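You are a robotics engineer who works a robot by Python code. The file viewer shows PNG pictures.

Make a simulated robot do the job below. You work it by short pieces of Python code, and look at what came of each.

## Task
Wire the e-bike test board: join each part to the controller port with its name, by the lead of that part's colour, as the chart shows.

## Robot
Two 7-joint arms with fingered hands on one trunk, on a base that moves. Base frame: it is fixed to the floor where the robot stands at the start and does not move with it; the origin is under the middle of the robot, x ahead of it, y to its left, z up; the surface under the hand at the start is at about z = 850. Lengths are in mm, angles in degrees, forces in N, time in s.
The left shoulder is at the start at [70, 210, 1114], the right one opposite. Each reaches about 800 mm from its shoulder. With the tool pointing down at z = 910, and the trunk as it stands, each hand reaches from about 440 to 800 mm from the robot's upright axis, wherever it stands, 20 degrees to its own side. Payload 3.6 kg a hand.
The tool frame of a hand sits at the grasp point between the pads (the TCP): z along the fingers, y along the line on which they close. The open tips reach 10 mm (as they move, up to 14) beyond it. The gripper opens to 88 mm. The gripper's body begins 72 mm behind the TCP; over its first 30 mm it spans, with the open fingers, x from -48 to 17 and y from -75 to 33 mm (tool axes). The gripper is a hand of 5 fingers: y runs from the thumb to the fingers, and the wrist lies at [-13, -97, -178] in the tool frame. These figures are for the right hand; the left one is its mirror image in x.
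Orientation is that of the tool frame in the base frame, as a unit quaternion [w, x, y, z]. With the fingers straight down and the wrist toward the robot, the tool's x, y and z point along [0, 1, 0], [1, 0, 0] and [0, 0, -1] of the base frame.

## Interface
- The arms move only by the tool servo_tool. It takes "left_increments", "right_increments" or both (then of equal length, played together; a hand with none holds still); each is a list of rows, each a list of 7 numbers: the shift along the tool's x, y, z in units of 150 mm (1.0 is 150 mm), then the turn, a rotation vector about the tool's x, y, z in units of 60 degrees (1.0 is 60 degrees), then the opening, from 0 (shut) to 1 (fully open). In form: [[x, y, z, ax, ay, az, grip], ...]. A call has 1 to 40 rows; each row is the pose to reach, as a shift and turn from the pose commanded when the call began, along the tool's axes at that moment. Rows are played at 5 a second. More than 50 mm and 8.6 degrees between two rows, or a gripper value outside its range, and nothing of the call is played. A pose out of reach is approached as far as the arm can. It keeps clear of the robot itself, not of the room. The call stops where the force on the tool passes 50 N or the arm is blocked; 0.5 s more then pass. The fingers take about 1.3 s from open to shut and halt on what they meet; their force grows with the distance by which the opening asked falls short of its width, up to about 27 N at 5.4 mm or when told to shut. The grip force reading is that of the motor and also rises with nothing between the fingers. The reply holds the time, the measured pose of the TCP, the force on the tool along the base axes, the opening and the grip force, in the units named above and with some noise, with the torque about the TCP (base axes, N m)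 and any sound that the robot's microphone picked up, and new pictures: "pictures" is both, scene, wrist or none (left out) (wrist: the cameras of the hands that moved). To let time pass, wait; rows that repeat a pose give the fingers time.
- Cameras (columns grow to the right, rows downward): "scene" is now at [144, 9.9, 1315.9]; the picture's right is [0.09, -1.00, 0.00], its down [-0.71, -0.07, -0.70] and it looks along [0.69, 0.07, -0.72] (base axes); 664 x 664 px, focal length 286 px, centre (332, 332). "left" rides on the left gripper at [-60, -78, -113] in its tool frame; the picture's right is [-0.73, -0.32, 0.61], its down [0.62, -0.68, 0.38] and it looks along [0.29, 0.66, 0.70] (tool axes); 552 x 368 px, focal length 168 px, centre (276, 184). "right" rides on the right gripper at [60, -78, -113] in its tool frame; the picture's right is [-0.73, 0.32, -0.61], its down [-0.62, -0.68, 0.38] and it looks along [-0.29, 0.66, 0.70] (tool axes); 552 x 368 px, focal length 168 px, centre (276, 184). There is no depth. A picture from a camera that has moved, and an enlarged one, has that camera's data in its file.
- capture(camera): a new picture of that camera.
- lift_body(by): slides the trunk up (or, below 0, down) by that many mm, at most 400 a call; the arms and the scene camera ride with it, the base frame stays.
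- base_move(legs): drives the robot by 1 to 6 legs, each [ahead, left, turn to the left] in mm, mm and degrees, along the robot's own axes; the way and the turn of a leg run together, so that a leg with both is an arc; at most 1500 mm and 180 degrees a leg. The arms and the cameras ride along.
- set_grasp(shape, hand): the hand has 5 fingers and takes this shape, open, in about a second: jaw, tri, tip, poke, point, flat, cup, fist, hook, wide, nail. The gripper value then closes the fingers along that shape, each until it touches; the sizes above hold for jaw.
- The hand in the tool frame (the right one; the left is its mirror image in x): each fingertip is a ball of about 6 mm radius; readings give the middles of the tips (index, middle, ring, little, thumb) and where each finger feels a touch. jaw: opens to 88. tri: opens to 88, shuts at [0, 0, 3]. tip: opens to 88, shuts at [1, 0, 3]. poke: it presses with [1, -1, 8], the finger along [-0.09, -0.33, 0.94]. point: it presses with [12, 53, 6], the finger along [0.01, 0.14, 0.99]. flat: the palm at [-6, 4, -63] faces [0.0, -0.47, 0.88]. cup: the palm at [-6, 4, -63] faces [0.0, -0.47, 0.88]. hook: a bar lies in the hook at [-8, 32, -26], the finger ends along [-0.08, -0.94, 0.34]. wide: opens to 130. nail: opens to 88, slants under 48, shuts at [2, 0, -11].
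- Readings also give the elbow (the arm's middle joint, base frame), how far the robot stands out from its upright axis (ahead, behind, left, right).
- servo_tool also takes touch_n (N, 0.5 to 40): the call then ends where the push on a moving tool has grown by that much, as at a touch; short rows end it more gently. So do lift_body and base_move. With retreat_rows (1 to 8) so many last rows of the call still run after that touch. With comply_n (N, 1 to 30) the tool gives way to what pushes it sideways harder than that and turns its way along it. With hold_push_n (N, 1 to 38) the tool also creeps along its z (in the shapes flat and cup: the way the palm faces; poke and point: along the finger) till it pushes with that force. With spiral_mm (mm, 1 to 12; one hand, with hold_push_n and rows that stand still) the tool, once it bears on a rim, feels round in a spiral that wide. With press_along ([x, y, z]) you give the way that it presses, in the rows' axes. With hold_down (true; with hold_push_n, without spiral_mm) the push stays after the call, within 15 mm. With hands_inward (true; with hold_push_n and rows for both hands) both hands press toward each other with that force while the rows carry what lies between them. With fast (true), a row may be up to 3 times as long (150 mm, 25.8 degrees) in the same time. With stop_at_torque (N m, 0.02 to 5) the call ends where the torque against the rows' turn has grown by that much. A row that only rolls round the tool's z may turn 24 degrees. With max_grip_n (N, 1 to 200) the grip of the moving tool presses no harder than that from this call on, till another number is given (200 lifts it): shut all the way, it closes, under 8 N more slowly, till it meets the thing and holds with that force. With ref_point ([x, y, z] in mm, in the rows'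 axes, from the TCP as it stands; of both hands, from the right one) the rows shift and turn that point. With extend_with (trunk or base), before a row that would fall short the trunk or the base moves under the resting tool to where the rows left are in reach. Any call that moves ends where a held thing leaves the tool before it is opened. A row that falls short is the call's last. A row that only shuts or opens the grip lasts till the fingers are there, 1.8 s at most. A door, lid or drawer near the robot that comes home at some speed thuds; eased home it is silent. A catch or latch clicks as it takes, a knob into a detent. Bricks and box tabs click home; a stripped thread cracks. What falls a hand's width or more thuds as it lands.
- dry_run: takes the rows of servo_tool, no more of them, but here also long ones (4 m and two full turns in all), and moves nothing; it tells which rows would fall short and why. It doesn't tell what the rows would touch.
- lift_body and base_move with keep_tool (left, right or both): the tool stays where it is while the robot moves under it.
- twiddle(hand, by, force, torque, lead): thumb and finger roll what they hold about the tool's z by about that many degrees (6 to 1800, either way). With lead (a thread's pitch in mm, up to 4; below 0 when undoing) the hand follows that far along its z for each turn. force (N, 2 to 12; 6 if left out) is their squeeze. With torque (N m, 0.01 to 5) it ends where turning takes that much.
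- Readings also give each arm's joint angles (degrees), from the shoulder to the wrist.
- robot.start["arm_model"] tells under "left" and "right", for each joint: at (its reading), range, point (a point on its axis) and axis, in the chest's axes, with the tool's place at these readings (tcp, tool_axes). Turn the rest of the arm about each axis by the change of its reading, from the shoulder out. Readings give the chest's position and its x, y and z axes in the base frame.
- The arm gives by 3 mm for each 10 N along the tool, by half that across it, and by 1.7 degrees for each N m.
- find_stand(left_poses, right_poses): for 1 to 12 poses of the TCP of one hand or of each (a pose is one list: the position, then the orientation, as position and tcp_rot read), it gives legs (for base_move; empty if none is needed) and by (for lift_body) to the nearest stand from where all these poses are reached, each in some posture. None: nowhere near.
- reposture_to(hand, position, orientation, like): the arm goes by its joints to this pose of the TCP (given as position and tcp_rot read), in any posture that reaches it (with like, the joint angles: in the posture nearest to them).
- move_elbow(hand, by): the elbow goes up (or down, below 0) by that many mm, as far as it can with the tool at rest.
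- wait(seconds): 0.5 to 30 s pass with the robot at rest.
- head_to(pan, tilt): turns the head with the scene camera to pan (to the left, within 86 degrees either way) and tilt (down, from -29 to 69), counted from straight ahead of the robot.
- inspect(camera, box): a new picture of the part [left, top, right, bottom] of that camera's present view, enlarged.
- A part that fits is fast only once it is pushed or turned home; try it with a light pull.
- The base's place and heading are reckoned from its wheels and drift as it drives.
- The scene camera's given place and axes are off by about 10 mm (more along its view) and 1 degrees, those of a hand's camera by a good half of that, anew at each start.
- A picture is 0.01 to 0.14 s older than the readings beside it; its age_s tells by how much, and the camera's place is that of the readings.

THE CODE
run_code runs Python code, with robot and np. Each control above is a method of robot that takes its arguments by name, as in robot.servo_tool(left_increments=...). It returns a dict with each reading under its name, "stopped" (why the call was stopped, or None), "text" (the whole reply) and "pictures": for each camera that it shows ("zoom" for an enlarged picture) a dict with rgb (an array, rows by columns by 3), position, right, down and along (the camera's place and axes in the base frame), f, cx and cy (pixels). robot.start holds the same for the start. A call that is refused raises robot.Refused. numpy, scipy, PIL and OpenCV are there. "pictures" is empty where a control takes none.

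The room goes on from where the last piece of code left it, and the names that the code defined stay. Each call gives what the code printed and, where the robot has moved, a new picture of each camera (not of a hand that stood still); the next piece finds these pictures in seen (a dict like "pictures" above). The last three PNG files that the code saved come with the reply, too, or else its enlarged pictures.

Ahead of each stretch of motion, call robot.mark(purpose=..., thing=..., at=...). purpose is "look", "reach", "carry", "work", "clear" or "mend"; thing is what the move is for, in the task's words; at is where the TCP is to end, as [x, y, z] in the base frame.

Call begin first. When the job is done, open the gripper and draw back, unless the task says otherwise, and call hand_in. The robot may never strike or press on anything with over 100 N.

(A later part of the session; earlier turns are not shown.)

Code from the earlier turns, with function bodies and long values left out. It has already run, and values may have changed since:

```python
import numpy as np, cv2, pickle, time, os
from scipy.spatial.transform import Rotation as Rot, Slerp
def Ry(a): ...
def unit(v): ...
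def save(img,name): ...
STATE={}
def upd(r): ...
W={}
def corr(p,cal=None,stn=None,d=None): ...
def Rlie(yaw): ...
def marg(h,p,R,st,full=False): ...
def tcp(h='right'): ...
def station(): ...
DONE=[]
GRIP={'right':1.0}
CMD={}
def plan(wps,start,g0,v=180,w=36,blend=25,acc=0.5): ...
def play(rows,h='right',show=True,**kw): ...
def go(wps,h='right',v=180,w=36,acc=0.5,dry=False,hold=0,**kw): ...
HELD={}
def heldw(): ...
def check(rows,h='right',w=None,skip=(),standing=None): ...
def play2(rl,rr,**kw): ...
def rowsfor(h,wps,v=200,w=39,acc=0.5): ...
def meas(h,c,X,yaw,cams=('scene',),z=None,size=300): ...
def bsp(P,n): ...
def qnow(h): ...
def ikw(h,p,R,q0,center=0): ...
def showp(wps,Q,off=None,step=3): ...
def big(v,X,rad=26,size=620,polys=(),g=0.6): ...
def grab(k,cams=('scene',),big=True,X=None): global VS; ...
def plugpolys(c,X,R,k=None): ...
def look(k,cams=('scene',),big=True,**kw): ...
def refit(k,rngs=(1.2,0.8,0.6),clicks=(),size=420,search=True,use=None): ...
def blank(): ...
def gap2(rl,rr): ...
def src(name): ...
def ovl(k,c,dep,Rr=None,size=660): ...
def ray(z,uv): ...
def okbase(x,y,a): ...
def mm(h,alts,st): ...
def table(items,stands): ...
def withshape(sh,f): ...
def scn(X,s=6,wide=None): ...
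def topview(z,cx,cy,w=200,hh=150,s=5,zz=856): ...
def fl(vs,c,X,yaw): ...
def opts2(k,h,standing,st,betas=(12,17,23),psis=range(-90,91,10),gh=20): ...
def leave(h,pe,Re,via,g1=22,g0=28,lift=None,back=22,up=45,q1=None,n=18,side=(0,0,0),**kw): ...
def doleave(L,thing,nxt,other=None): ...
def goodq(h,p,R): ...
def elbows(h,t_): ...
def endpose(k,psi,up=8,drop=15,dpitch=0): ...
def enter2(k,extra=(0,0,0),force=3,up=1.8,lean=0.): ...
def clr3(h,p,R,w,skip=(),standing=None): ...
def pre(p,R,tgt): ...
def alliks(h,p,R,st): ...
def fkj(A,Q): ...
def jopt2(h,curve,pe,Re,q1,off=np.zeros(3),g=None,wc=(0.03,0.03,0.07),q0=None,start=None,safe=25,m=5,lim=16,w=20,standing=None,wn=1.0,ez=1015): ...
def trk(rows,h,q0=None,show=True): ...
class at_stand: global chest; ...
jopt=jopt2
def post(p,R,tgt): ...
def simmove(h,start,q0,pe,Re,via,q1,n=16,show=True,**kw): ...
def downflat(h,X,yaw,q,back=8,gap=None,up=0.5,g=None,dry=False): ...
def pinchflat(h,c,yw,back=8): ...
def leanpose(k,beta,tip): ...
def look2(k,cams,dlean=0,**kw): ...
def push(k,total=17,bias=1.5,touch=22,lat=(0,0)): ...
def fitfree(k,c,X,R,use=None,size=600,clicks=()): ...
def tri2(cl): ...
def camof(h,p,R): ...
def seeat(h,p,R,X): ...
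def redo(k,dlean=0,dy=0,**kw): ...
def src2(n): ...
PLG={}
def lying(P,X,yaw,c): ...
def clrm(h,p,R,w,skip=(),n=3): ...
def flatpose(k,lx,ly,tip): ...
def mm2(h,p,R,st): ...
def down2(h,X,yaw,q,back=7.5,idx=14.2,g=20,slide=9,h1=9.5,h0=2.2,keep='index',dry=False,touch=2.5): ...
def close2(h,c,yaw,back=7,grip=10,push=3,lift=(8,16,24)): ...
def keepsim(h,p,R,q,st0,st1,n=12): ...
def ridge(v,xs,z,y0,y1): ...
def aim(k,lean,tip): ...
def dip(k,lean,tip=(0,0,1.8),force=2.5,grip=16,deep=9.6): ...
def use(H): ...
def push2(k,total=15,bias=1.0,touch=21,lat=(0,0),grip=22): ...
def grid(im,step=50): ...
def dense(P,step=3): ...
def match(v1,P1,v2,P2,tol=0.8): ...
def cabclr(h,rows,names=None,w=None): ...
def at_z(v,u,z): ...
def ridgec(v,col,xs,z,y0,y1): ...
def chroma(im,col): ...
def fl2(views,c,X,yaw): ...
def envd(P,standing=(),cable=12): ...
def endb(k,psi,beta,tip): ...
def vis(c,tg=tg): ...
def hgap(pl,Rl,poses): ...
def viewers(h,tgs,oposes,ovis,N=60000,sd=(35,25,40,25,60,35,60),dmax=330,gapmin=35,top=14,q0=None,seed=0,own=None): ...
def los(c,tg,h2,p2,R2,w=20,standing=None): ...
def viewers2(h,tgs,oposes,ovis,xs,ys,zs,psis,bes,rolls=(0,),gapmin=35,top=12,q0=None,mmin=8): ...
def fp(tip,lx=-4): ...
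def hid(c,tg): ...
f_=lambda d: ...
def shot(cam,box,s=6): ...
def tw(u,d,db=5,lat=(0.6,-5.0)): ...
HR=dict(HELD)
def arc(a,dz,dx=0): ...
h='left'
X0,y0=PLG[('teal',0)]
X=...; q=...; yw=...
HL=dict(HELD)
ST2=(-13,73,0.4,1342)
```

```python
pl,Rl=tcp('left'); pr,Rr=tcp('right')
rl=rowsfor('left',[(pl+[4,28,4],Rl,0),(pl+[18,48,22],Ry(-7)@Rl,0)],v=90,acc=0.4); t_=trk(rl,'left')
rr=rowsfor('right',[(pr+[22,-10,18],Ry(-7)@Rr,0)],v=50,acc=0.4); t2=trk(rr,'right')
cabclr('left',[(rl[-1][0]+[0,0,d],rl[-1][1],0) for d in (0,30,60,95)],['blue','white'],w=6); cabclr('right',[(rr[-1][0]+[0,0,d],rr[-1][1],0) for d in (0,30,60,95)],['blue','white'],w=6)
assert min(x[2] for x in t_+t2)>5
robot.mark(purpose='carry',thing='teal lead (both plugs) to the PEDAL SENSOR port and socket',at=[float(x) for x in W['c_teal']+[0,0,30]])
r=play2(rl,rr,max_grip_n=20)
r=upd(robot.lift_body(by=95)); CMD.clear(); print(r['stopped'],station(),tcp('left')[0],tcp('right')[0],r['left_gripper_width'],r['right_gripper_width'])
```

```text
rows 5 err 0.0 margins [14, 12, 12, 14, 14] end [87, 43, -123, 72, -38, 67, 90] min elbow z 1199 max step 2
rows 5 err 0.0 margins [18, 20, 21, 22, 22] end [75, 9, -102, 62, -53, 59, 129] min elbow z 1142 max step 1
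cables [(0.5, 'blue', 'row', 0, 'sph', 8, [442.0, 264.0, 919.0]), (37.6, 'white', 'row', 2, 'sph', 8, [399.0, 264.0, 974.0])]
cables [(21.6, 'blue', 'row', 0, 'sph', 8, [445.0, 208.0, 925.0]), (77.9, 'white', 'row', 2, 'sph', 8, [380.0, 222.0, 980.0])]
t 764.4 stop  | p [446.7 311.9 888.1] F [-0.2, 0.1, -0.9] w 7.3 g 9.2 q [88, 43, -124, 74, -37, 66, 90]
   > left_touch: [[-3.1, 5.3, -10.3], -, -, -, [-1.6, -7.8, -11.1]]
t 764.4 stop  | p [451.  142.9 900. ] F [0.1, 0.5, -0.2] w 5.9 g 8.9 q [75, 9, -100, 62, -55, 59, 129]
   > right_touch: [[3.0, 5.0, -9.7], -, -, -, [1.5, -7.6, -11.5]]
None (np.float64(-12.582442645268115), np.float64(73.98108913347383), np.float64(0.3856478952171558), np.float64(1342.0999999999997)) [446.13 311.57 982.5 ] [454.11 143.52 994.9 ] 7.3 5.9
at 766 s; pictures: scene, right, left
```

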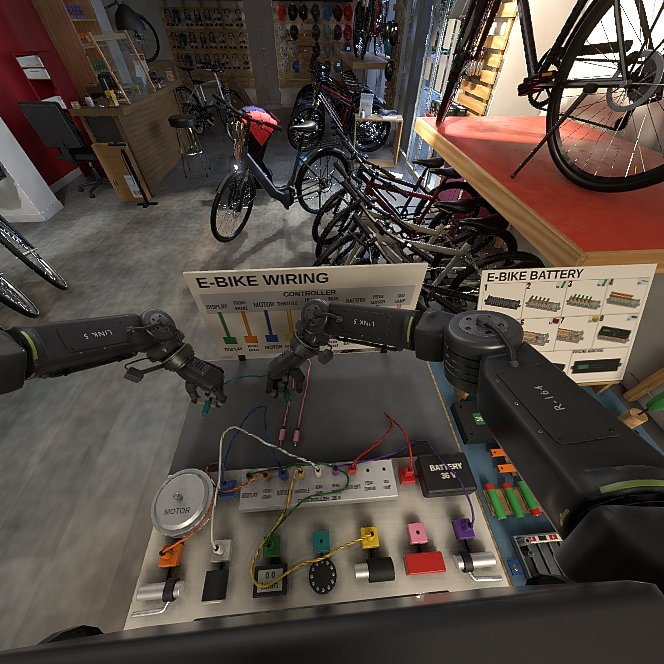

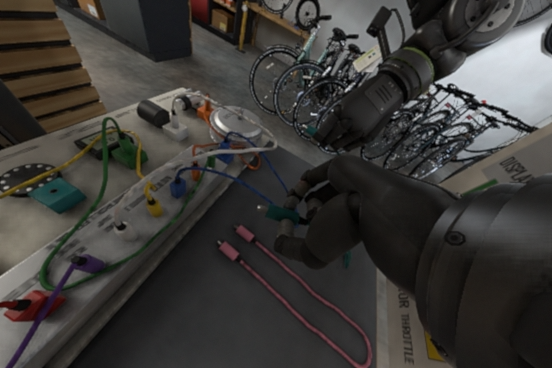

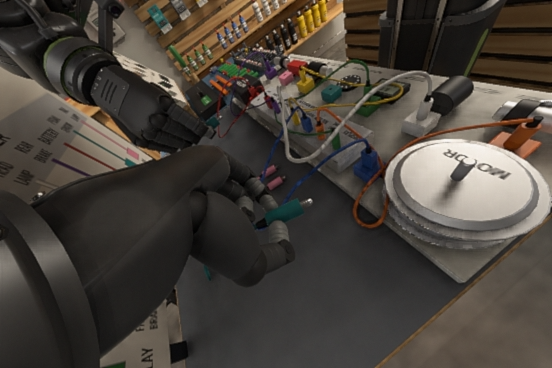

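```python
ZS=scn(np.array([540,220,930.]),s=3.5)
zl=shot('left',[140,180,300,340],5); ZL=corr(zl); zr=shot('right',[280,180,440,340],5); ZR=corr(zr)
save(grid(ZS['rgb']),'a'); save(np.hstack([grid(ZL['rgb']),grid(ZR['rgb'])]),'b')
```

```text
scene tie [ 0.85  0.   -0.09 -0.01  0.1   0.01] n 14  bad {}
at 766 s; pictures: a.png, b.png
```

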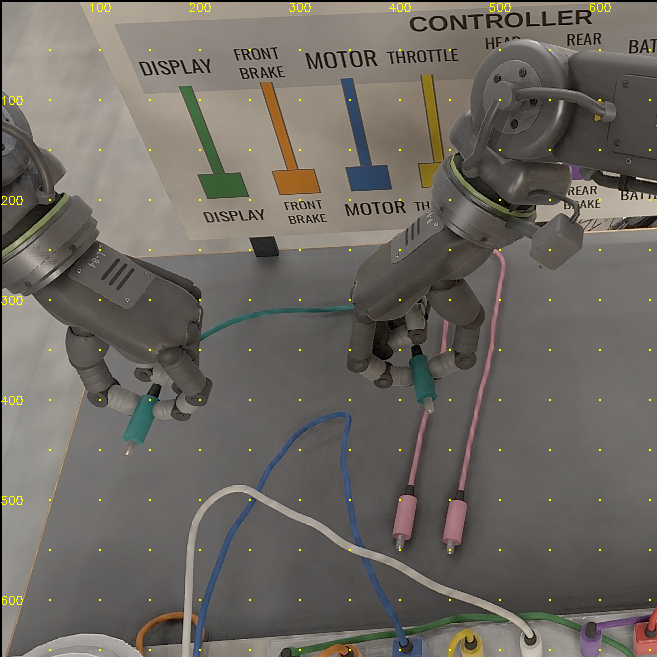

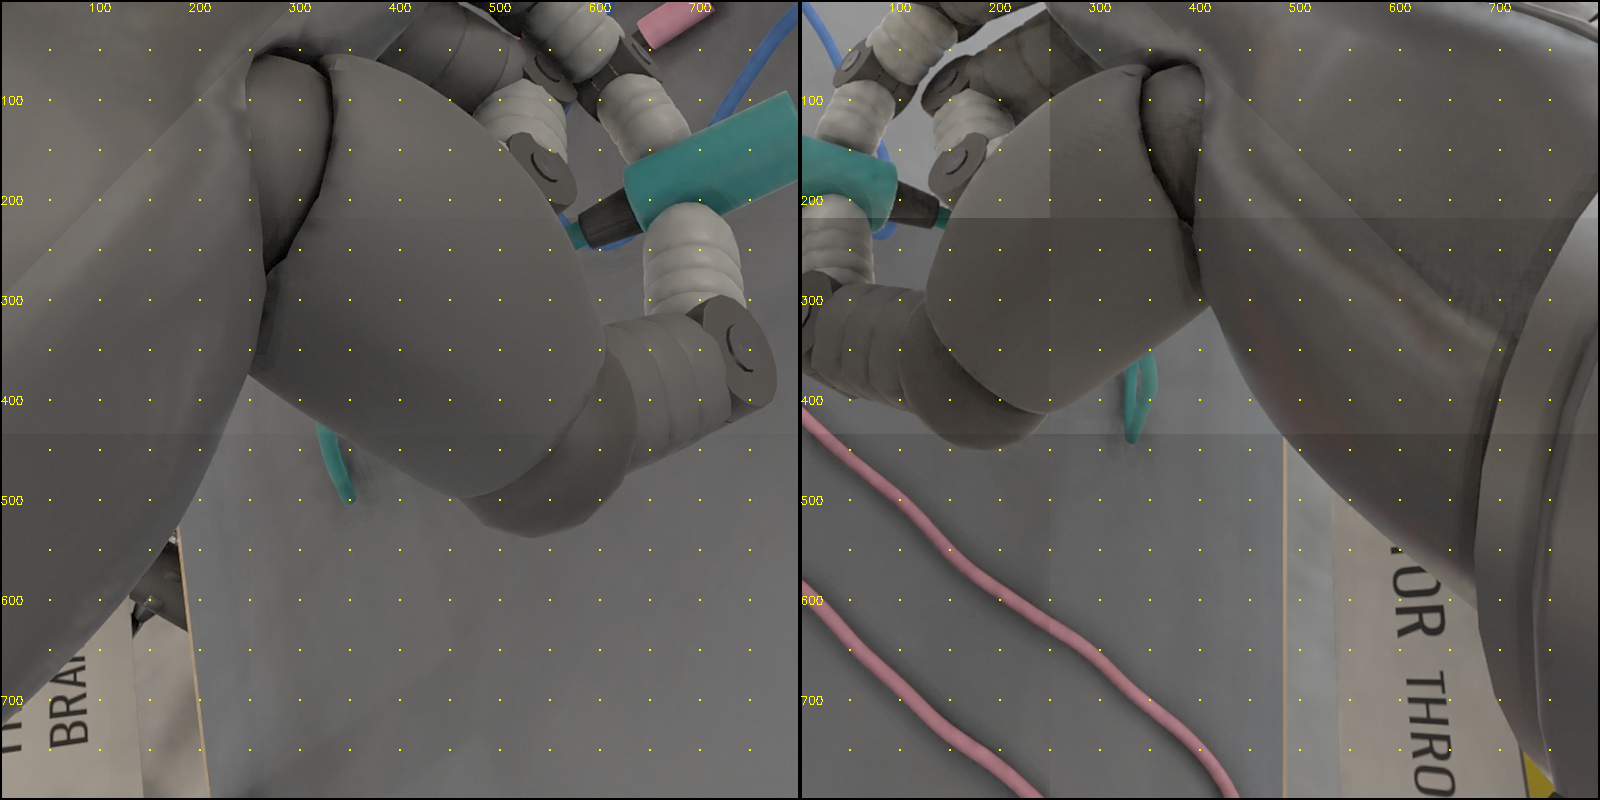

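```python
def tri(v1,u1,v2,u2):
    d1,d2=ray(v1,np.array(u1,float)),ray(v2,np.array(u2,float)); t=np.linalg.lstsq(np.c_[d1,-d2],v2['position']-v1['position'],rcond=None)[0]; a,b=v1['position']+d1*t[0],v2['position']+d2*t[1]; return ((a+b)/2).round(0),round(np.linalg.norm(a-b),1)
print(tri(ZL,(350,500),ZR,(333,440)))
def carryb(k,psi,beta,via,q1,tip=12,drop=22,n=22,**kw):
    h=HELD['h']; X,R=heldw(); pe,Re=endb(k,psi,beta,(0,0,tip+drop)); Xe=pe+Re@HELD['X']
    q1=ikw(h,pe,Re,np.array(q1,float),center=8); print(h,'goal',q1[0].round(),round(q1[1],1),round(q1[2])); q1=q1[0]
    wps,Q=jopt(h,bsp([X]+[np.array(v,float) for v in via]+[Xe],n),pe,Re,q1,HELD['X'],0,**kw); showp(wps,Q,None,3)
    return wps+[(pe-[0,0,drop],Re,0,80)]
use(HR); pe,Re=endb('c_teal',23,26,(0,0,30)); print(alliks('right',pe,Re,station())[:8:2])
use(HL); pe,Re=endb('p_teal',10,24,(0,0,30)); print(alliks('left',pe,Re,station())[:8:2]); print(qnow('right'),qnow('left'))
blank()
```

```text
(array([628., 224., 828.]), np.float64(3.6))
[(26, [52, 61, -118, 118, -107, -27, 81], 1226), (26, [34, 64, -97, 118, -120, -19, 90], 1207), (26, [52, 61, -118, 118, 73, 27, -99], 1226), (26, [34, 64, -97, 118, 60, 19, -90], 1207)]
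[(23, [-41, 23, -49, 121, -88, -24, 2], 1108), (23, [-33, 28, -57, 121, -84, -33, 4], 1097), (23, [-24, 32, -67, 121, -81, -42, 5], 1087), (23, [-15, 35, -77, 121, -78, -50, 8], 1081)]
[ 74.1   9.3 -99.6  61.5 -55.5  59.7 129.1] [  88.1   42.6 -125.2   73.   -36.4   65.5   89. ]
at 766 s; pictures: a.png
```

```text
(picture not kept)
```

```python
use(HR); WR=carryb('c_teal',23,26,[[465,135,1075],[470,40,1085],[400,-30,1040],[325,-28,990]],[52,61,-118,118,-107,-27,81],tip=14,drop=20,wc=(0.04,0.04,0.08))
use(HL); WL=carryb('p_teal',10,24,[[462,305,1075],[465,200,1090],[380,100,1065],[240,82,1010]],[-15,35,-77,121,-78,-50,8],tip=14,drop=24,wc=(0.04,0.04,0.08))
def sync(WL,WR,v=170,w=34,acc=0.5):
    """same timing for both hands: each waypoint pair lasts as long as the slower hand needs"""
    prev=[tcp('left'),tcp('right')]; A,B=[],[]
    for a,b in zip(WL,WR):
        T=max(max(np.linalg.norm(x[0]-p[0])/(x[3] if len(x)>3 else v),np.degrees(Rot.from_matrix(p[1].T@x[1]).magnitude())/w) for x,p in zip((a,b),prev))
        A.append((a[0],a[1],a[2],max(np.linalg.norm(a[0]-prev[0][0])/T,1e-3))); B.append((b[0],b[1],b[2],max(np.linalg.norm(b[0]-prev[1][0])/T,1e-3))); prev=[a,b]
    return plan(A,tcp('left'),GRIP['left'],v,w*1.01,acc=acc),plan(B,tcp('right'),GRIP['right'],v,w*1.01,acc=acc)
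rl,rr=sync(WL,WR); t_=trk(rl,'left'); t2=trk(rr,'right'); check(rl,'left',w=6); check(rr,'right',w=6); cabclr('left',rl,w=6); cabclr('right',rr,w=6); gap2(rl,rr)
print([round(np.linalg.norm(a[0]-b[0])) for a,b in zip(rl,rr)]); blank()
```

```text
right goal [  44.   63. -108.  118. -112.  -23.   84.] 0.0 26
   [ 461.  127. 1050.] z [-0.2  0.  -1. ] [79, 18, -98, 76, -59, 53, 129]
   [ 463.   88. 1075.] z [ 0.   0.1 -1. ] [82, 29, -98, 90, -65, 46, 126]
   [ 453.   41. 1074.] z [ 0.2  0.2 -1. ] [80, 42, -98, 103, -72, 37, 121]
   [ 427.    3. 1057.] z [ 0.4  0.3 -0.9] [76, 54, -100, 114, -80, 26, 113]
   [ 391.  -19. 1034.] z [ 0.5  0.3 -0.8] [68, 62, -102, 122, -89, 13, 104]
   [ 353.  -26. 1005.] z [ 0.7  0.4 -0.6] [59, 66, -106, 125, -98, -2, 95]
   [322. -27. 968.] z [ 0.8  0.4 -0.5] [49, 65, -110, 121, -107, -19, 85]
left goal [-20.  34. -72. 123. -78. -46.   4.] 0.0 21
   [ 457.  289. 1053.] z [-0.  -0.1 -1. ] [93, 52, -120, 86, -36, 56, 86]
   [ 459.  232. 1081.] z [ 0.2 -0.3 -0.9] [91, 57, -113, 99, -34, 40, 79]
   [ 427.  169. 1079.] z [ 0.4 -0.4 -0.8] [77, 60, -104, 114, -31, 20, 64]
   [ 383.  123. 1062.] z [ 0.6 -0.5 -0.6] [60, 60, -96, 124, -36, 2, 50]
   [ 341.   86. 1037.] z [ 0.7 -0.4 -0.5] [42, 55, -91, 129, -50, -14, 41]
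   [ 281.   72. 1000.] z [ 0.9 -0.3 -0.4] [24, 49, -94, 129, -68, -34, 32]
   [213.  81. 964.] z [ 0.9  0.  -0.4] [7, 40, -97, 126, -75, -58, 17]
rows 22 err 0.0 margins [16, 18, 21, 26, 31, 34, 37, 37, 31, 25, 20, 17, 15, 14, 14, 15, 16, 18, 18, 17, 18, 18] end [1, 35, -94, 118, -74, -63, 15] min elbow z 1073 max step 10
rows 22 err 0.0 margins [21, 23, 26, 29, 32, 35, 38, 41, 42, 36, 30, 25, 22, 20, 19, 19, 21, 23, 25, 28, 29, 30] end [41, 61, -107, 114, -115, -24, 86] min elbow z 1206 max step 8
rows 22 clear [(39.6, 'b_teal', 13, 21), (43.8, 'p_green', 69, 14), (48.4, 'p_yellow', 8, 19)] | dry: every row is in reach 
rows 22 clear [(11.6, 'c_red', 4, 21), (78.8, 'chart', 68, 0), (153.8, 'stand', 68, 10)] | dry: every row is in reach 
cables [(20.6, 'yellow', 'row', 21, 'sph', 7, [186.0, 36.0, 906.0]), (27.1, 'green', 'row', 14, 'sph', 69, [207.0, 170.0, 947.0]), (34.3, 'white', 'row', 13, 'sph', 17, [327.0, 120.0, 981.0]), (66.6, 'blue', 'row', 0, 'sph', 4, [408.0, 268.0, 939.0]), (82.4, 'purple', 'row', 14, 'sph', 0, [316.0, 45.0, 932.0]), (91.9, 'red', 'row', 14, 'sph', 4, [320.0, 6.0, 940.0])]
cables [(12.4, 'purple', 'row', 21, 'sph', 68, [235.0, -199.0, 945.0]), (13.1, 'red', 'row', 21, 'sph', 4, [318.0, 7.0, 937.0]), (42.7, 'green', 'row', 21, 'sph', 4, [298.0, 18.0, 898.0]), (62.7, 'yellow', 'row', 21, 'sph', 12, [197.0, -9.0, 919.0]), (81.2, 'blue', 'row', 0, 'sph', 4, [414.0, 200.0, 941.0]), (81.7, 'white', 'row', 21, 'sph', 6, [316.0, 83.0, 938.0])]
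hands gap 46
[168, 164, 159, 153, 146, 139, 131, 125, 121, 119, 117, 113, 108, 108, 114, 125, 136, 146, 151, 153, 153, 153]
at 766 s; pictures: scene, a.png
```

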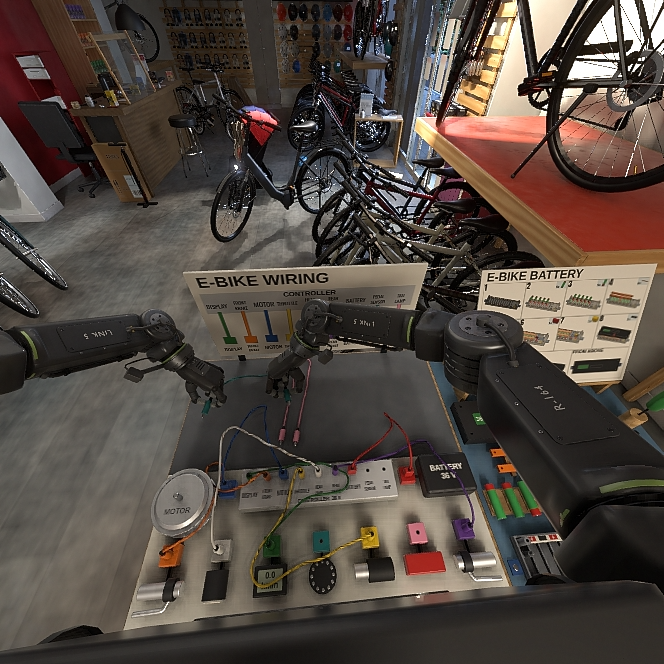

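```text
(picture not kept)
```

```python
r=play2(rl,rr,max_grip_n=20); print(r['left_fingertips'][0],r['left_fingertips'][4],r['right_fingertips'][0],r['right_fingertips'][4])
use(HR); k='c_teal'; h='right'
Xw,Rw=look(k,('scene','left'),size=520,rngs=(2.0,1.4,1.0,0.6)); HR=dict(HELD)
```

```text
t 772.0 stop  | p [210.2  80.  928.5] F [-0.6, 0.2, 0.2] w 5.6 g 9.2 q [5, 35, -98, 118, -73, -65, 16]
   > left_touch: [[-3.4, 3.8, -10.2], -, -, -, [-3.2, -7.3, -10.8]]
t 772.0 stop  | p [322.  -21.6 935.1] F [-0.3, -0.3, -0.6] w 5.0 g 8.9 q [-16, 48, -35, 114, -56, 21, 8]
   > right_touch: [[2.9, 5.1, -10.3], -, -, -, [1.6, -8.0, -12.2]]
[-3.2, 8.0, -9.8] [-3.0, -11.6, -13.7] [3.7, 7.5, -9.4] [0.6, -12.8, -10.5]
right tie [ 0.42  0.31 -1.19 -0.05 -0.13  0.04] n 7  bad {}
scene tie [-0.03 -0.01 -0.07  0.    0.02 -0.01] n 3  bad {}
left tie [ 0.03  0.23 -1.15 -0.12  0.12 -0.01] n 3  bad {}
pts [('r', 0, 48), ('r', 1, 23), ('l', 0, 24), ('l', 1, 27)] shift [0.01 0.02 0.14] sd tip [0.29 0.22 0.15] sd ang [0.61 0.69]
held: pitch 23.5 skew -8.3 pinch (h,side,fwd) [ 1.38 -0.54 -6.24]
TIP-HOLE [-0.61 -1.92 11.58] lean xy deg [-1.59 -1.59] wide
at 772 s; pictures: scene, right, left, a.png
```

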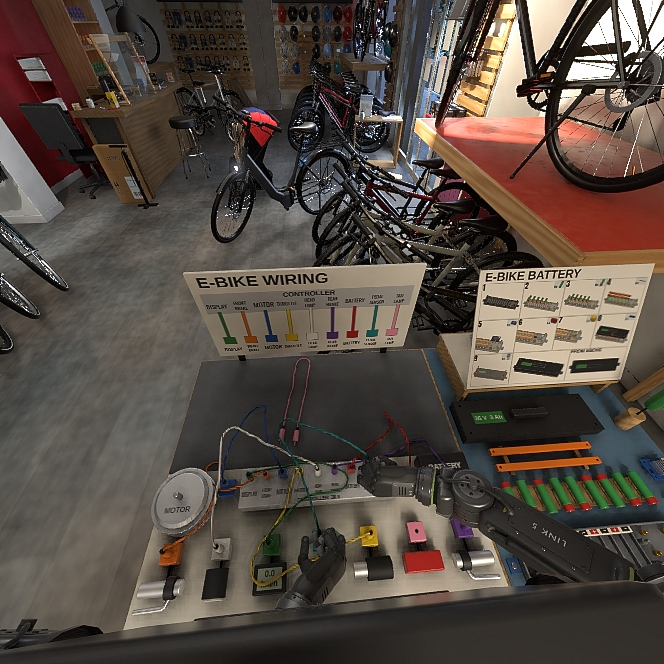

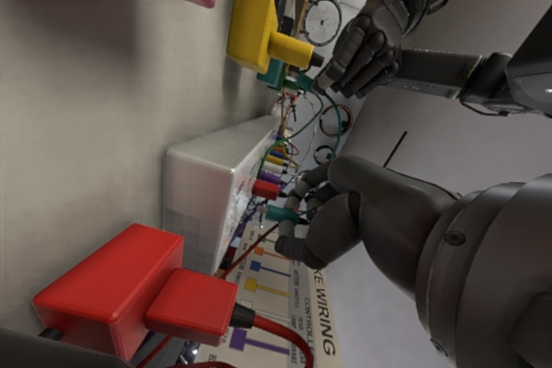

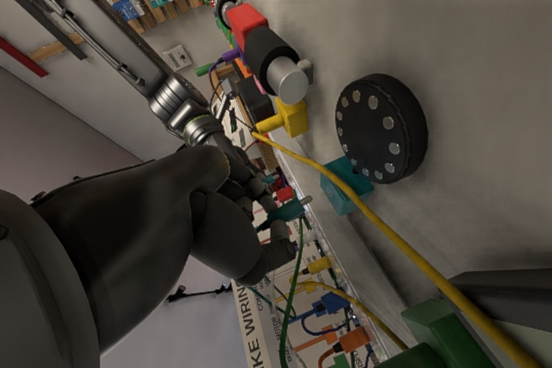

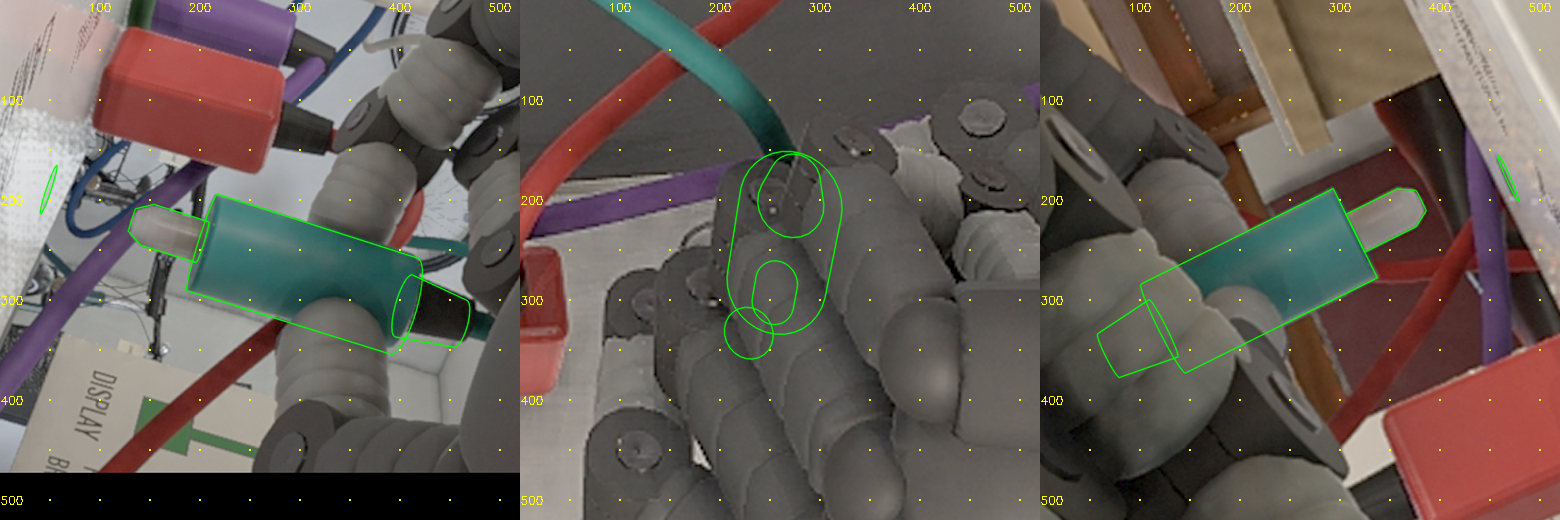

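```python
a,b=aim(k,(-0.8,-0.5),(0,0,2.2)); print(clr3(h,a-[0,0,13],b,6,skip=(k,)))
robot.mark(purpose='carry',thing='teal plug to the controller port PEDAL SENSOR',at=[float(x) for x in a])
r=go([(a,b,0)],h,v=40,w=20,acc=0.2,hold=1,max_grip_n=20)
Xw,Rw=look2(k,('scene','left'),size=520,rngs=(2.0,1.4,1.0,0.6)); HR=dict(HELD)
```

```text
[(3.7, 'c_red', 4), (11.2, 'ctrl', 17), (11.7, 'p_purple', 68)]
t 772.9 stop  | p [321.9 -21.9 925.1] F [-0.5, 0.5, -0.7] w 5.0 g 8.9 q [-17, 45, -33, 111, -54, 24, 4]
   > right_touch: [[3.5, 4.2, -9.9], -, -, -, [1.6, -7.8, -10.9]]
right tie [-0.16  0.2   0.44 -0.02 -0.08 -0.01] n 5  bad {}
scene tie [-0.04 -0.    0.05 -0.01  0.01 -0.01] n 2  bad {}
left tie [ 0.03  0.27 -1.14 -0.13  0.12 -0.01] n 3  bad {}
pts [('r', 0, 43), ('r', 1, 25), ('l', 0, 26), ('l', 1, 25)] shift [0.03 0.01 0.15] sd tip [0.69 0.46 0.18] sd ang [0.65 0.7 ]
held: pitch 23.4 skew -8.5 pinch (h,side,fwd) [ 1.21 -0.65 -6.64]
TIP-HOLE [-0.18  0.07  2.56] lean xy deg [-0.89 -0.69] wide
at 773 s; pictures: scene, right, a.png
```

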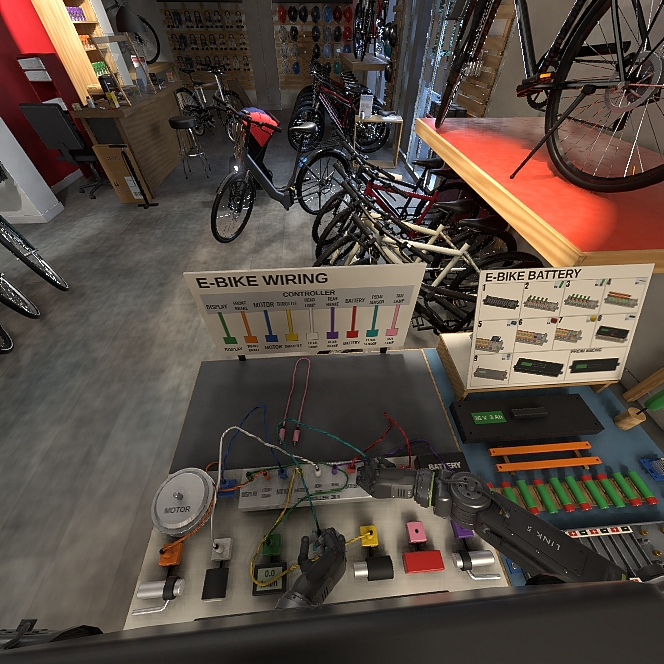

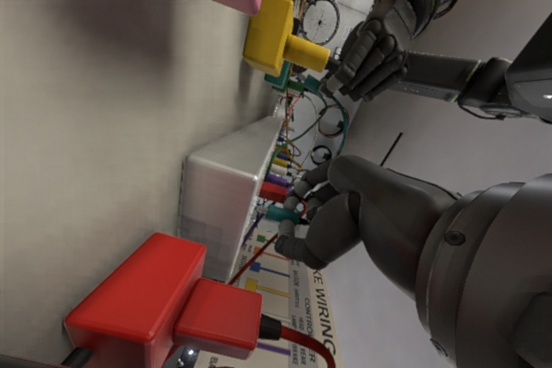

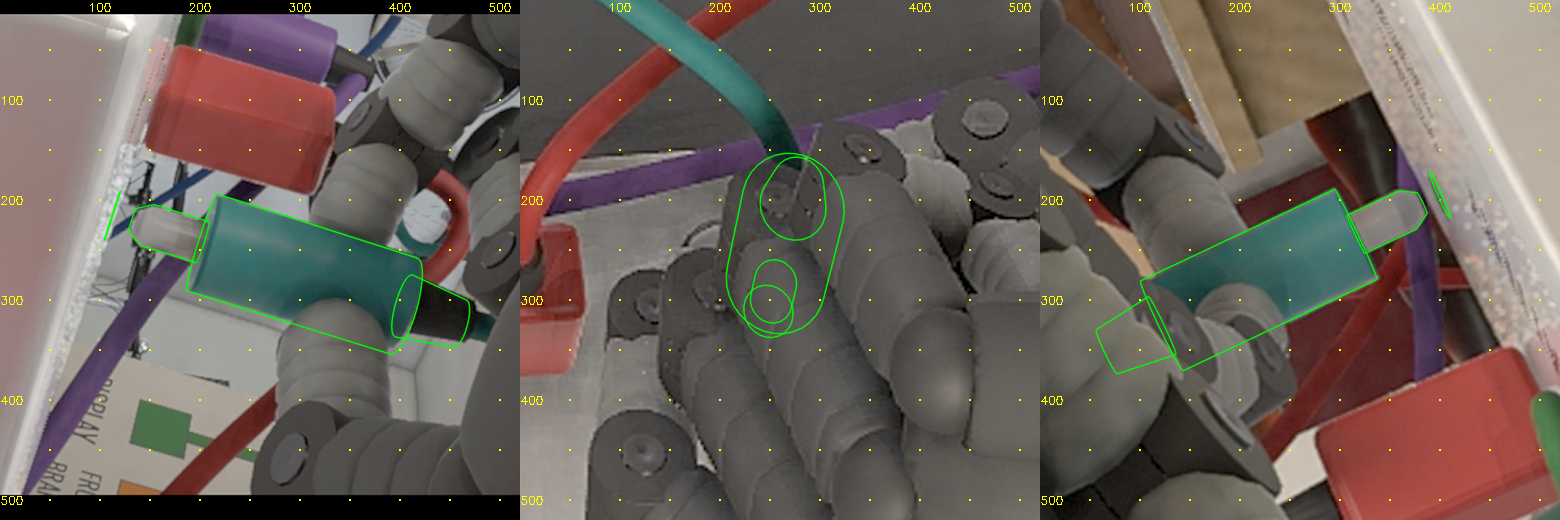

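```python
Rup=Ry(-90)@Rlie(0)
def refs(v,ks,ctr,rad=45,size=760): 
    P=[]
    for kk in ks: P+=plugpolys(kk[2:],W[kk]+[0,0,14.2],Rup)[::2]
    return big(v,ctr,rad=rad,size=size,polys=P)
save(np.hstack([refs(VS[0],('c_red','c_purple'),W['c_red']+[0,-8,14],rad=30),refs(VS[2],('c_red','c_purple'),W['c_red']+[0,0,14],rad=38)]),'a')
```

```text
at 773 s; pictures: a.png
```

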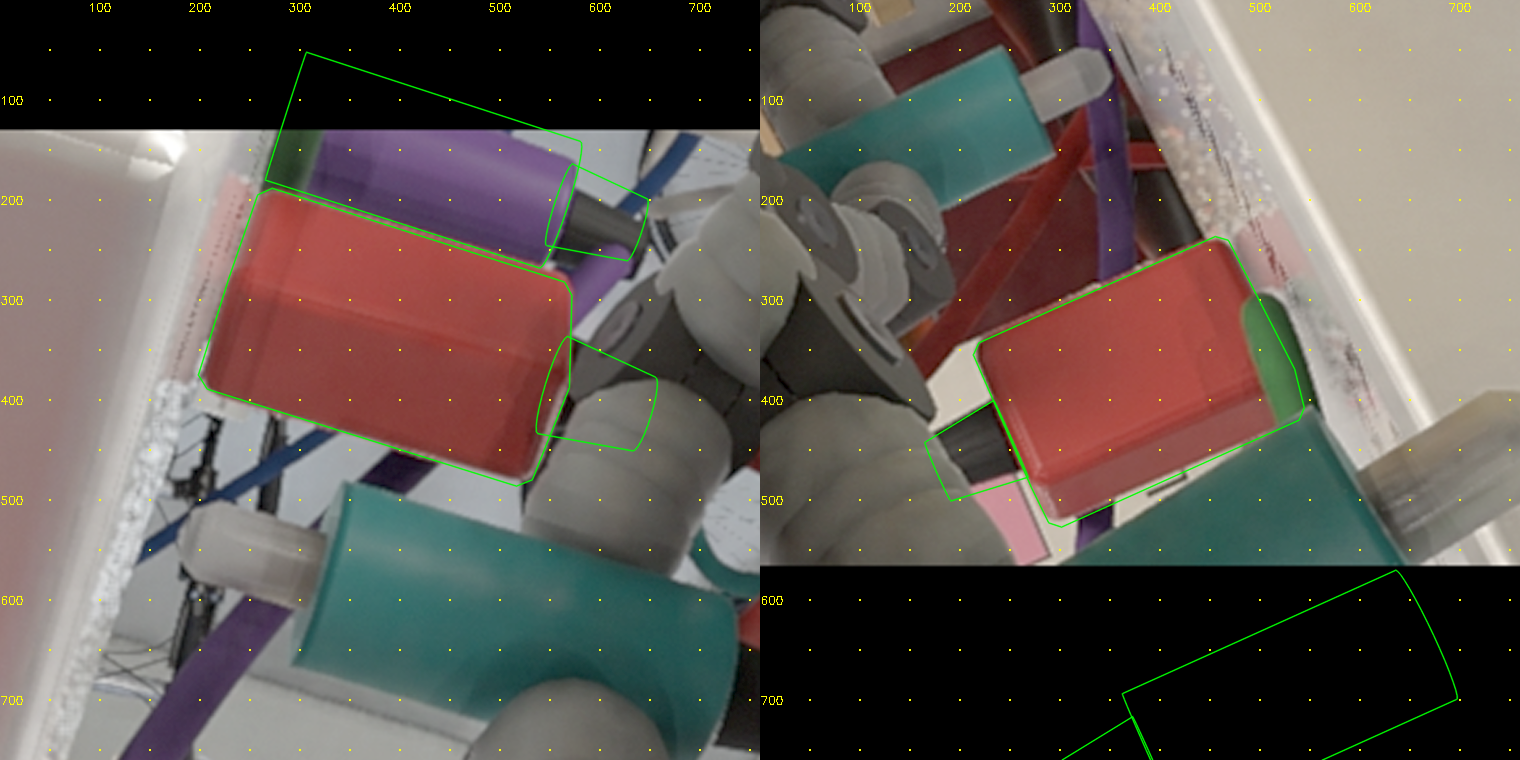

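```python
p,R=tcp(h); pu=p+[0.1,0.1,0]
robot.mark(purpose='work',thing='teal plug into the controller port PEDAL SENSOR',at=[float(x) for x in pu-[0,0,12]])
rows=[(pu,R,0)]+[(pu-[0,0,d],R,0) for d in np.linspace(0,10.5,7)[1:]]
r=play(rows,h,touch_n=3,max_grip_n=16); print('went',p-tcp(h)[0],r[h+'_fingertips'][0],r[h+'_fingertips'][4])
Xw,Rw=look2(k,('scene','left'),size=520,rngs=(2.0,1.4,1.0,0.6)); HR=dict(HELD)
```

```text
t 774.5 stop stopped in row 6 (right hand): the force on the tool changed by as much as  | p [323.1 -20.2 921.8] F [0.7, -0.2, -0.2] w 5.7 g 10.7 q [-17, 44, -33, 110, -54, 24, 4]
   > right_touch: [[2.8, 5.1, -10.0], -, -, -, [2.7, -7.7, -11.1]]
went [-1.21 -1.69  3.3 ] [3.7, 7.3, -9.9] [1.1, -12.4, -11.7]
right tie [-0.33  0.92 -0.18 -0.11 -0.06  0.02] n 6  bad {}
scene tie [-0.02 -0.01 -0.02  0.    0.01 -0.01] n 2  bad {}
left tie [ 0.04  0.23 -1.16 -0.12  0.12 -0.01] n 3  bad {}
pts [('r', 0, 43), ('r', 1, 14), ('l', 0, 32), ('l', 1, 13)] shift [0.19 0.34 0.29] sd tip [0.71 0.47 0.18] sd ang [0.65 0.72]
held: pitch 23.2 skew -8.9 pinch (h,side,fwd) [ 1.86 -0.39 -6.88]
TIP-HOLE [-0.01  0.41 -1.65] lean xy deg [-0.92 -1.14] wide
at 775 s; pictures: scene, right, a.png
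```

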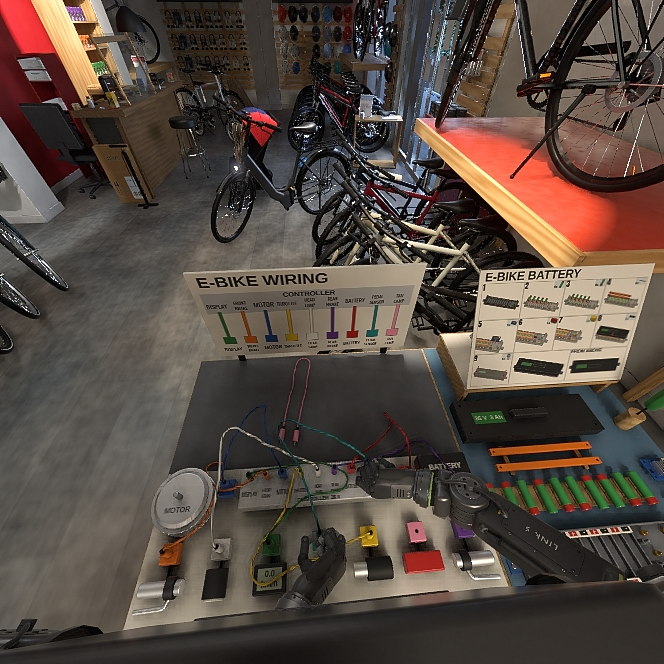

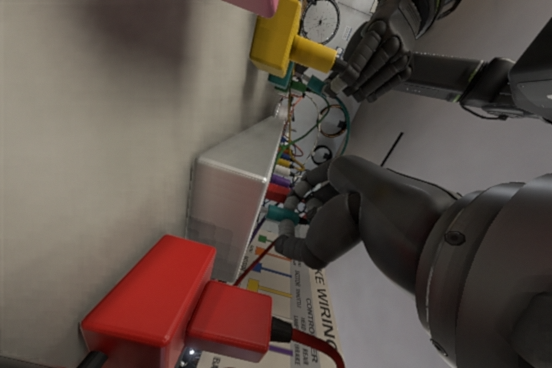

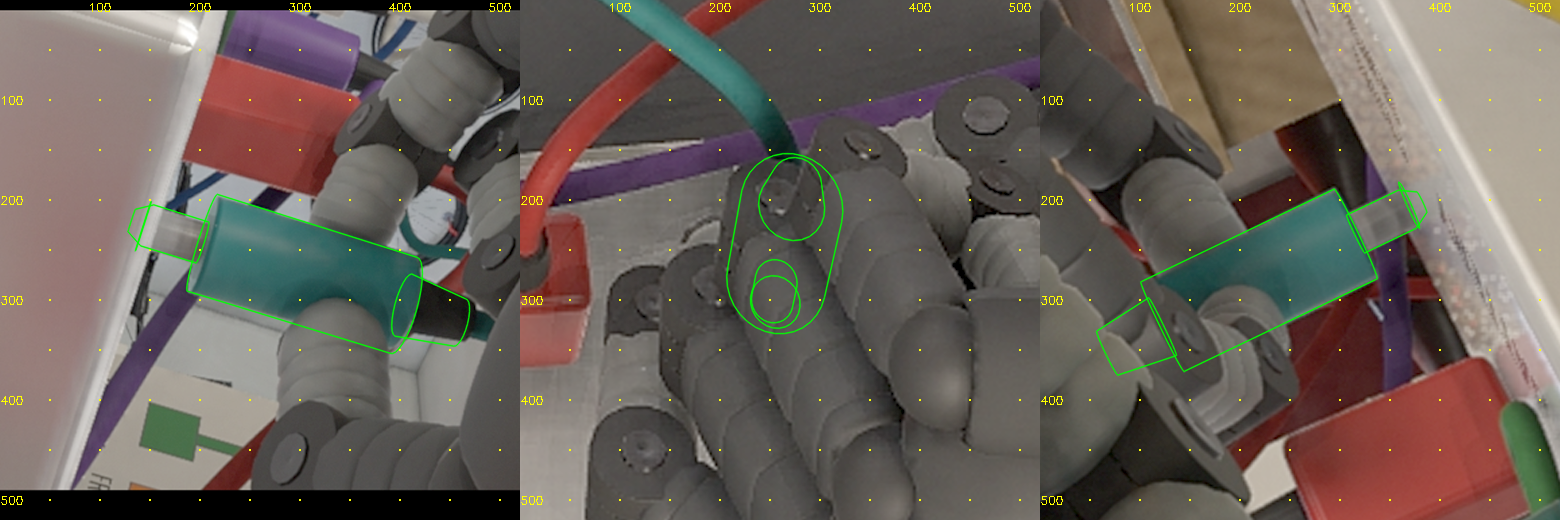

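```python
p,R=tcp(h); t=-unit(R[:,1]*[1,1,0]); l=np.array([-0.4,-0.6,0])+t*0.5
rows=[(p+l*min(1,d/5)-[0,0,d],R,0) for d in (1,3,5,7,9)]
r=play(rows,h,touch_n=7,max_grip_n=20); print('went',p-tcp(h)[0],r[h+'_fingertips'][0],r[h+'_fingertips'][4])
Xw,Rw=look2(k,('scene','left'),size=520,rngs=(2.0,1.4,1.0,0.6)); HR=dict(HELD)
```

```text
t 776.2 stop stopped in row 5 (right hand): the force on the tool changed by as much as  | p [322.1 -21.4 917.1] F [0.0, -0.1, 1.1] w 5.3 g 19.6 q [-18, 44, -32, 109, -54, 25, 3]
   > right_touch: [[2.7, 5.4, -10.0], -, -, -, [1.7, -8.2, -10.2]]
went [1.01 1.19 4.7 ] [3.4, 7.0, -10.0] [1.1, -12.4, -11.7]
right tie [-0.28 -0.3   0.31  0.   -0.06 -0.02] n 4  bad {}
scene tie [-0.02  0.    0.03 -0.    0.01 -0.01] n 2  bad {}
left tie [-0.02  0.13 -1.15 -0.16  0.11 -0.02] n 4  bad {}
pts [('r', 0, 42), ('l', 0, 25), ('l', 1, 13)] shift [0.1  0.15 0.17] sd tip [0.73 0.51 0.2 ] sd ang [0.69 0.88]
held: pitch 26.2 skew -6.8 pinch (h,side,fwd) [ 1.2  -0.68 -5.36]
TIP-HOLE [ 0.29  0.07 -4.36] lean xy deg [1.13 1.91] wide
at 777 s; pictures: scene, right, a.png
```

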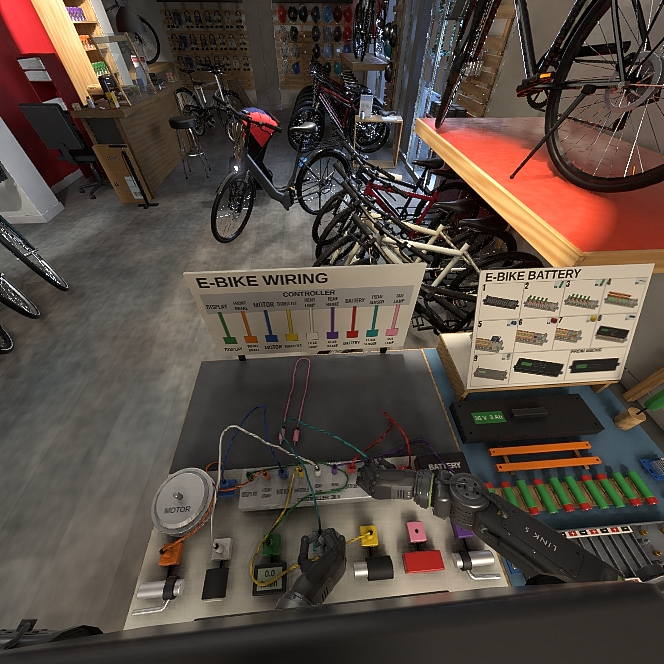

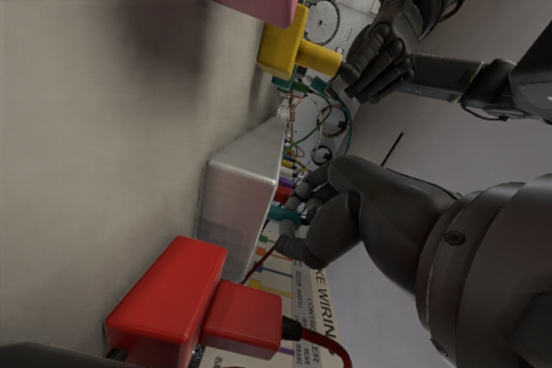

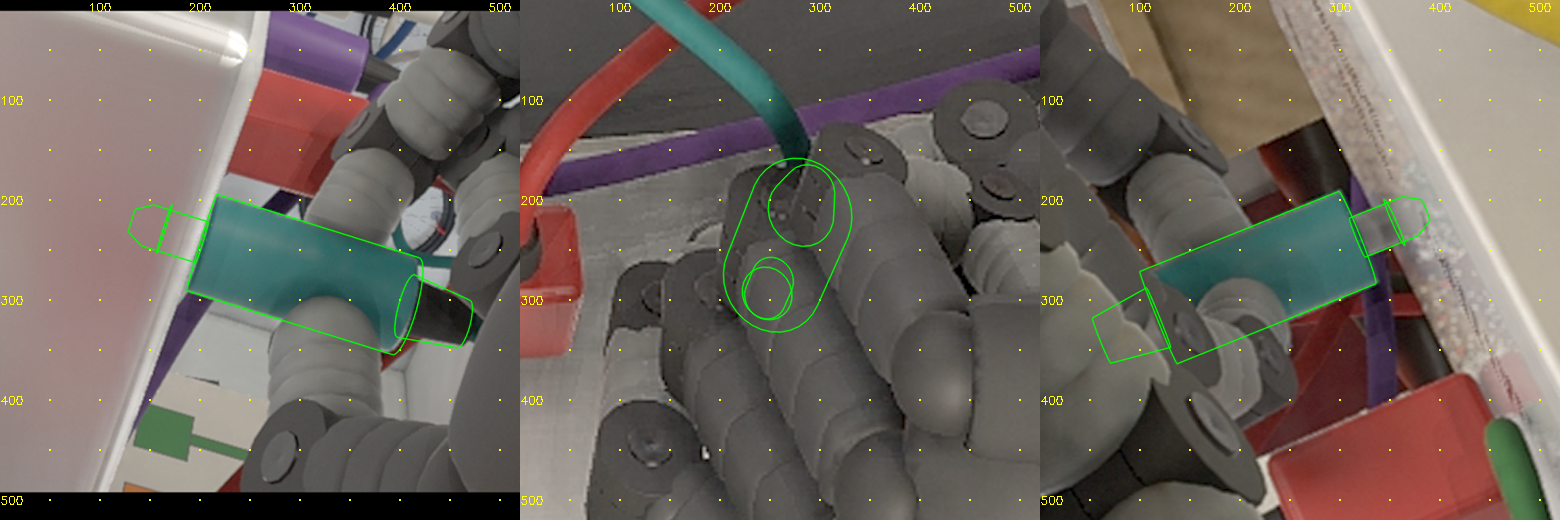

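```python
ok=push2(k,total=14,bias=0.0,touch=21,lat=(0.5,0.1),grip=22); print(ok,STATE['right_moment'])
grab(k,('scene','left')); ovl(k,'teal',9.6,size=520)
```

```text
t 778.5 stop  | p [323.7 -21.4 909.3] F [1.2, 0.1, 18.1] w 6.0 g 22.0 q [-17, 42, -32, 107, -53, 27, 2]
   > right_touch: [[2.9, 5.3, -10.3], -, -, -, [-0.3, -7.6, -11.4]]
   > heard: snap
went 7.8 [3.3, 8.1, -11.4] [-0.7, -11.2, -12.0]
True [-0.08, 0.17, 0.03]
right tie [ 0.   -0.57  0.94  0.01 -0.09 -0.07] n 3  bad {}
scene tie [-0.03  0.    0.01 -0.    0.01 -0.  ] n 3  bad {}
left tie [-0.67  0.37 -1.01 -0.11  0.07  0.02] n 4  bad {}
at 779 s; pictures: scene, right, a.png
```

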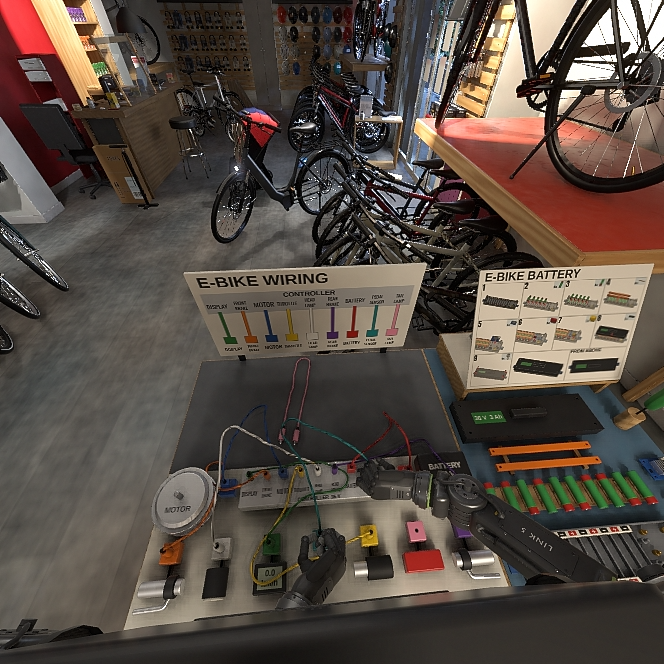

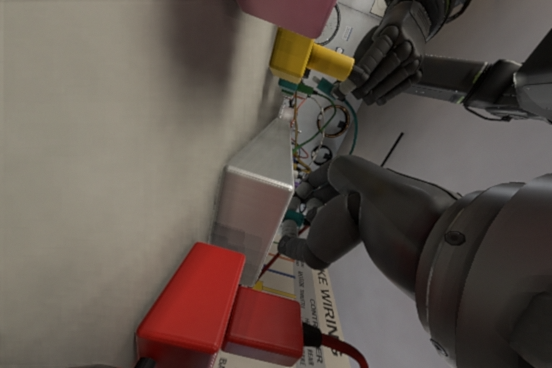

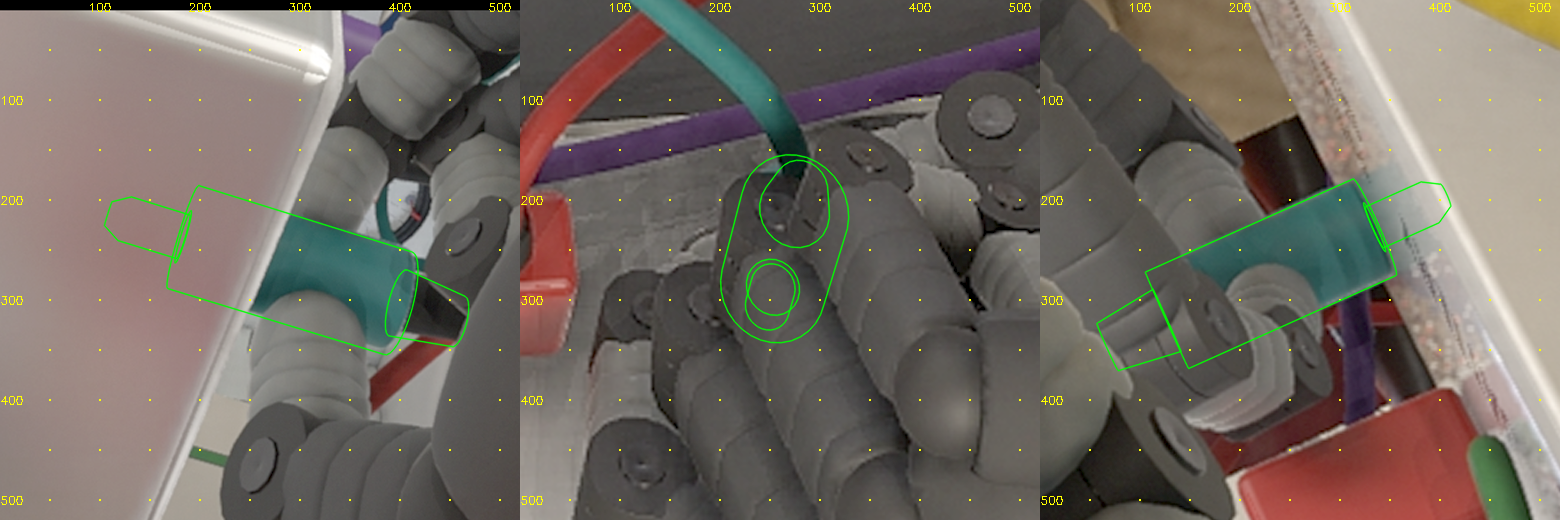

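```python
DONE.append('c_teal'); p,R=tcp('right')
robot.mark(purpose='clear',thing='teal plug at the controller',at=[float(x) for x in p+[-8,-4,12]])
f=unit(R[:,2]*[1,1,0]); r=play([(p+[0,0,1],R,0.06),(p+[0,0,3],R,17/88),(p+[0,0,8]-f*6,R,19/88),(p+[0,0,14]-f*14,R,20/88),(p+[0,0,18]-f*18,R,20/88)],'right',max_grip_n=200)
use(HL); k='p_teal'; h='left'
Xw,Rw=look(k,('scene','right'),size=520,rngs=(2.0,1.4,1.0,0.6)); HL=dict(HELD)
```

```text
t 781.5 stop  | p [307.  -29.9 921.4] F [0.1, 0.2, -1.0] w 20.4 g 0.1 q [-22, 45, -30, 111, -52, 26, 1]
left tie [-0.95  0.53 -1.72 -0.15  0.09  0.04] n 5  bad {}
scene tie [-0.03 -0.02  0.01 -0.01  0.01 -0.  ] n 3  bad {}
right tie [ 0.33  0.57  0.66 -0.   -0.06 -0.02] n 5  bad {}
pts [('l', 0, 43), ('l', 1, 27), ('s', 0, 3), ('r', 0, 34), ('r', 1, 5)] shift [ 0.88 -0.16 -0.77] sd tip [0.25 0.62 0.35] sd ang [0.66 0.47]
held: pitch 12.5 skew -1.0 pinch (h,side,fwd) [ 3.1  -0.36 -8.32]
TIP-HOLE [-3.68 -0.87 12.58] lean xy deg [-11.37  -2.2 ] wide
at 782 s; pictures: scene, right, a.png
```

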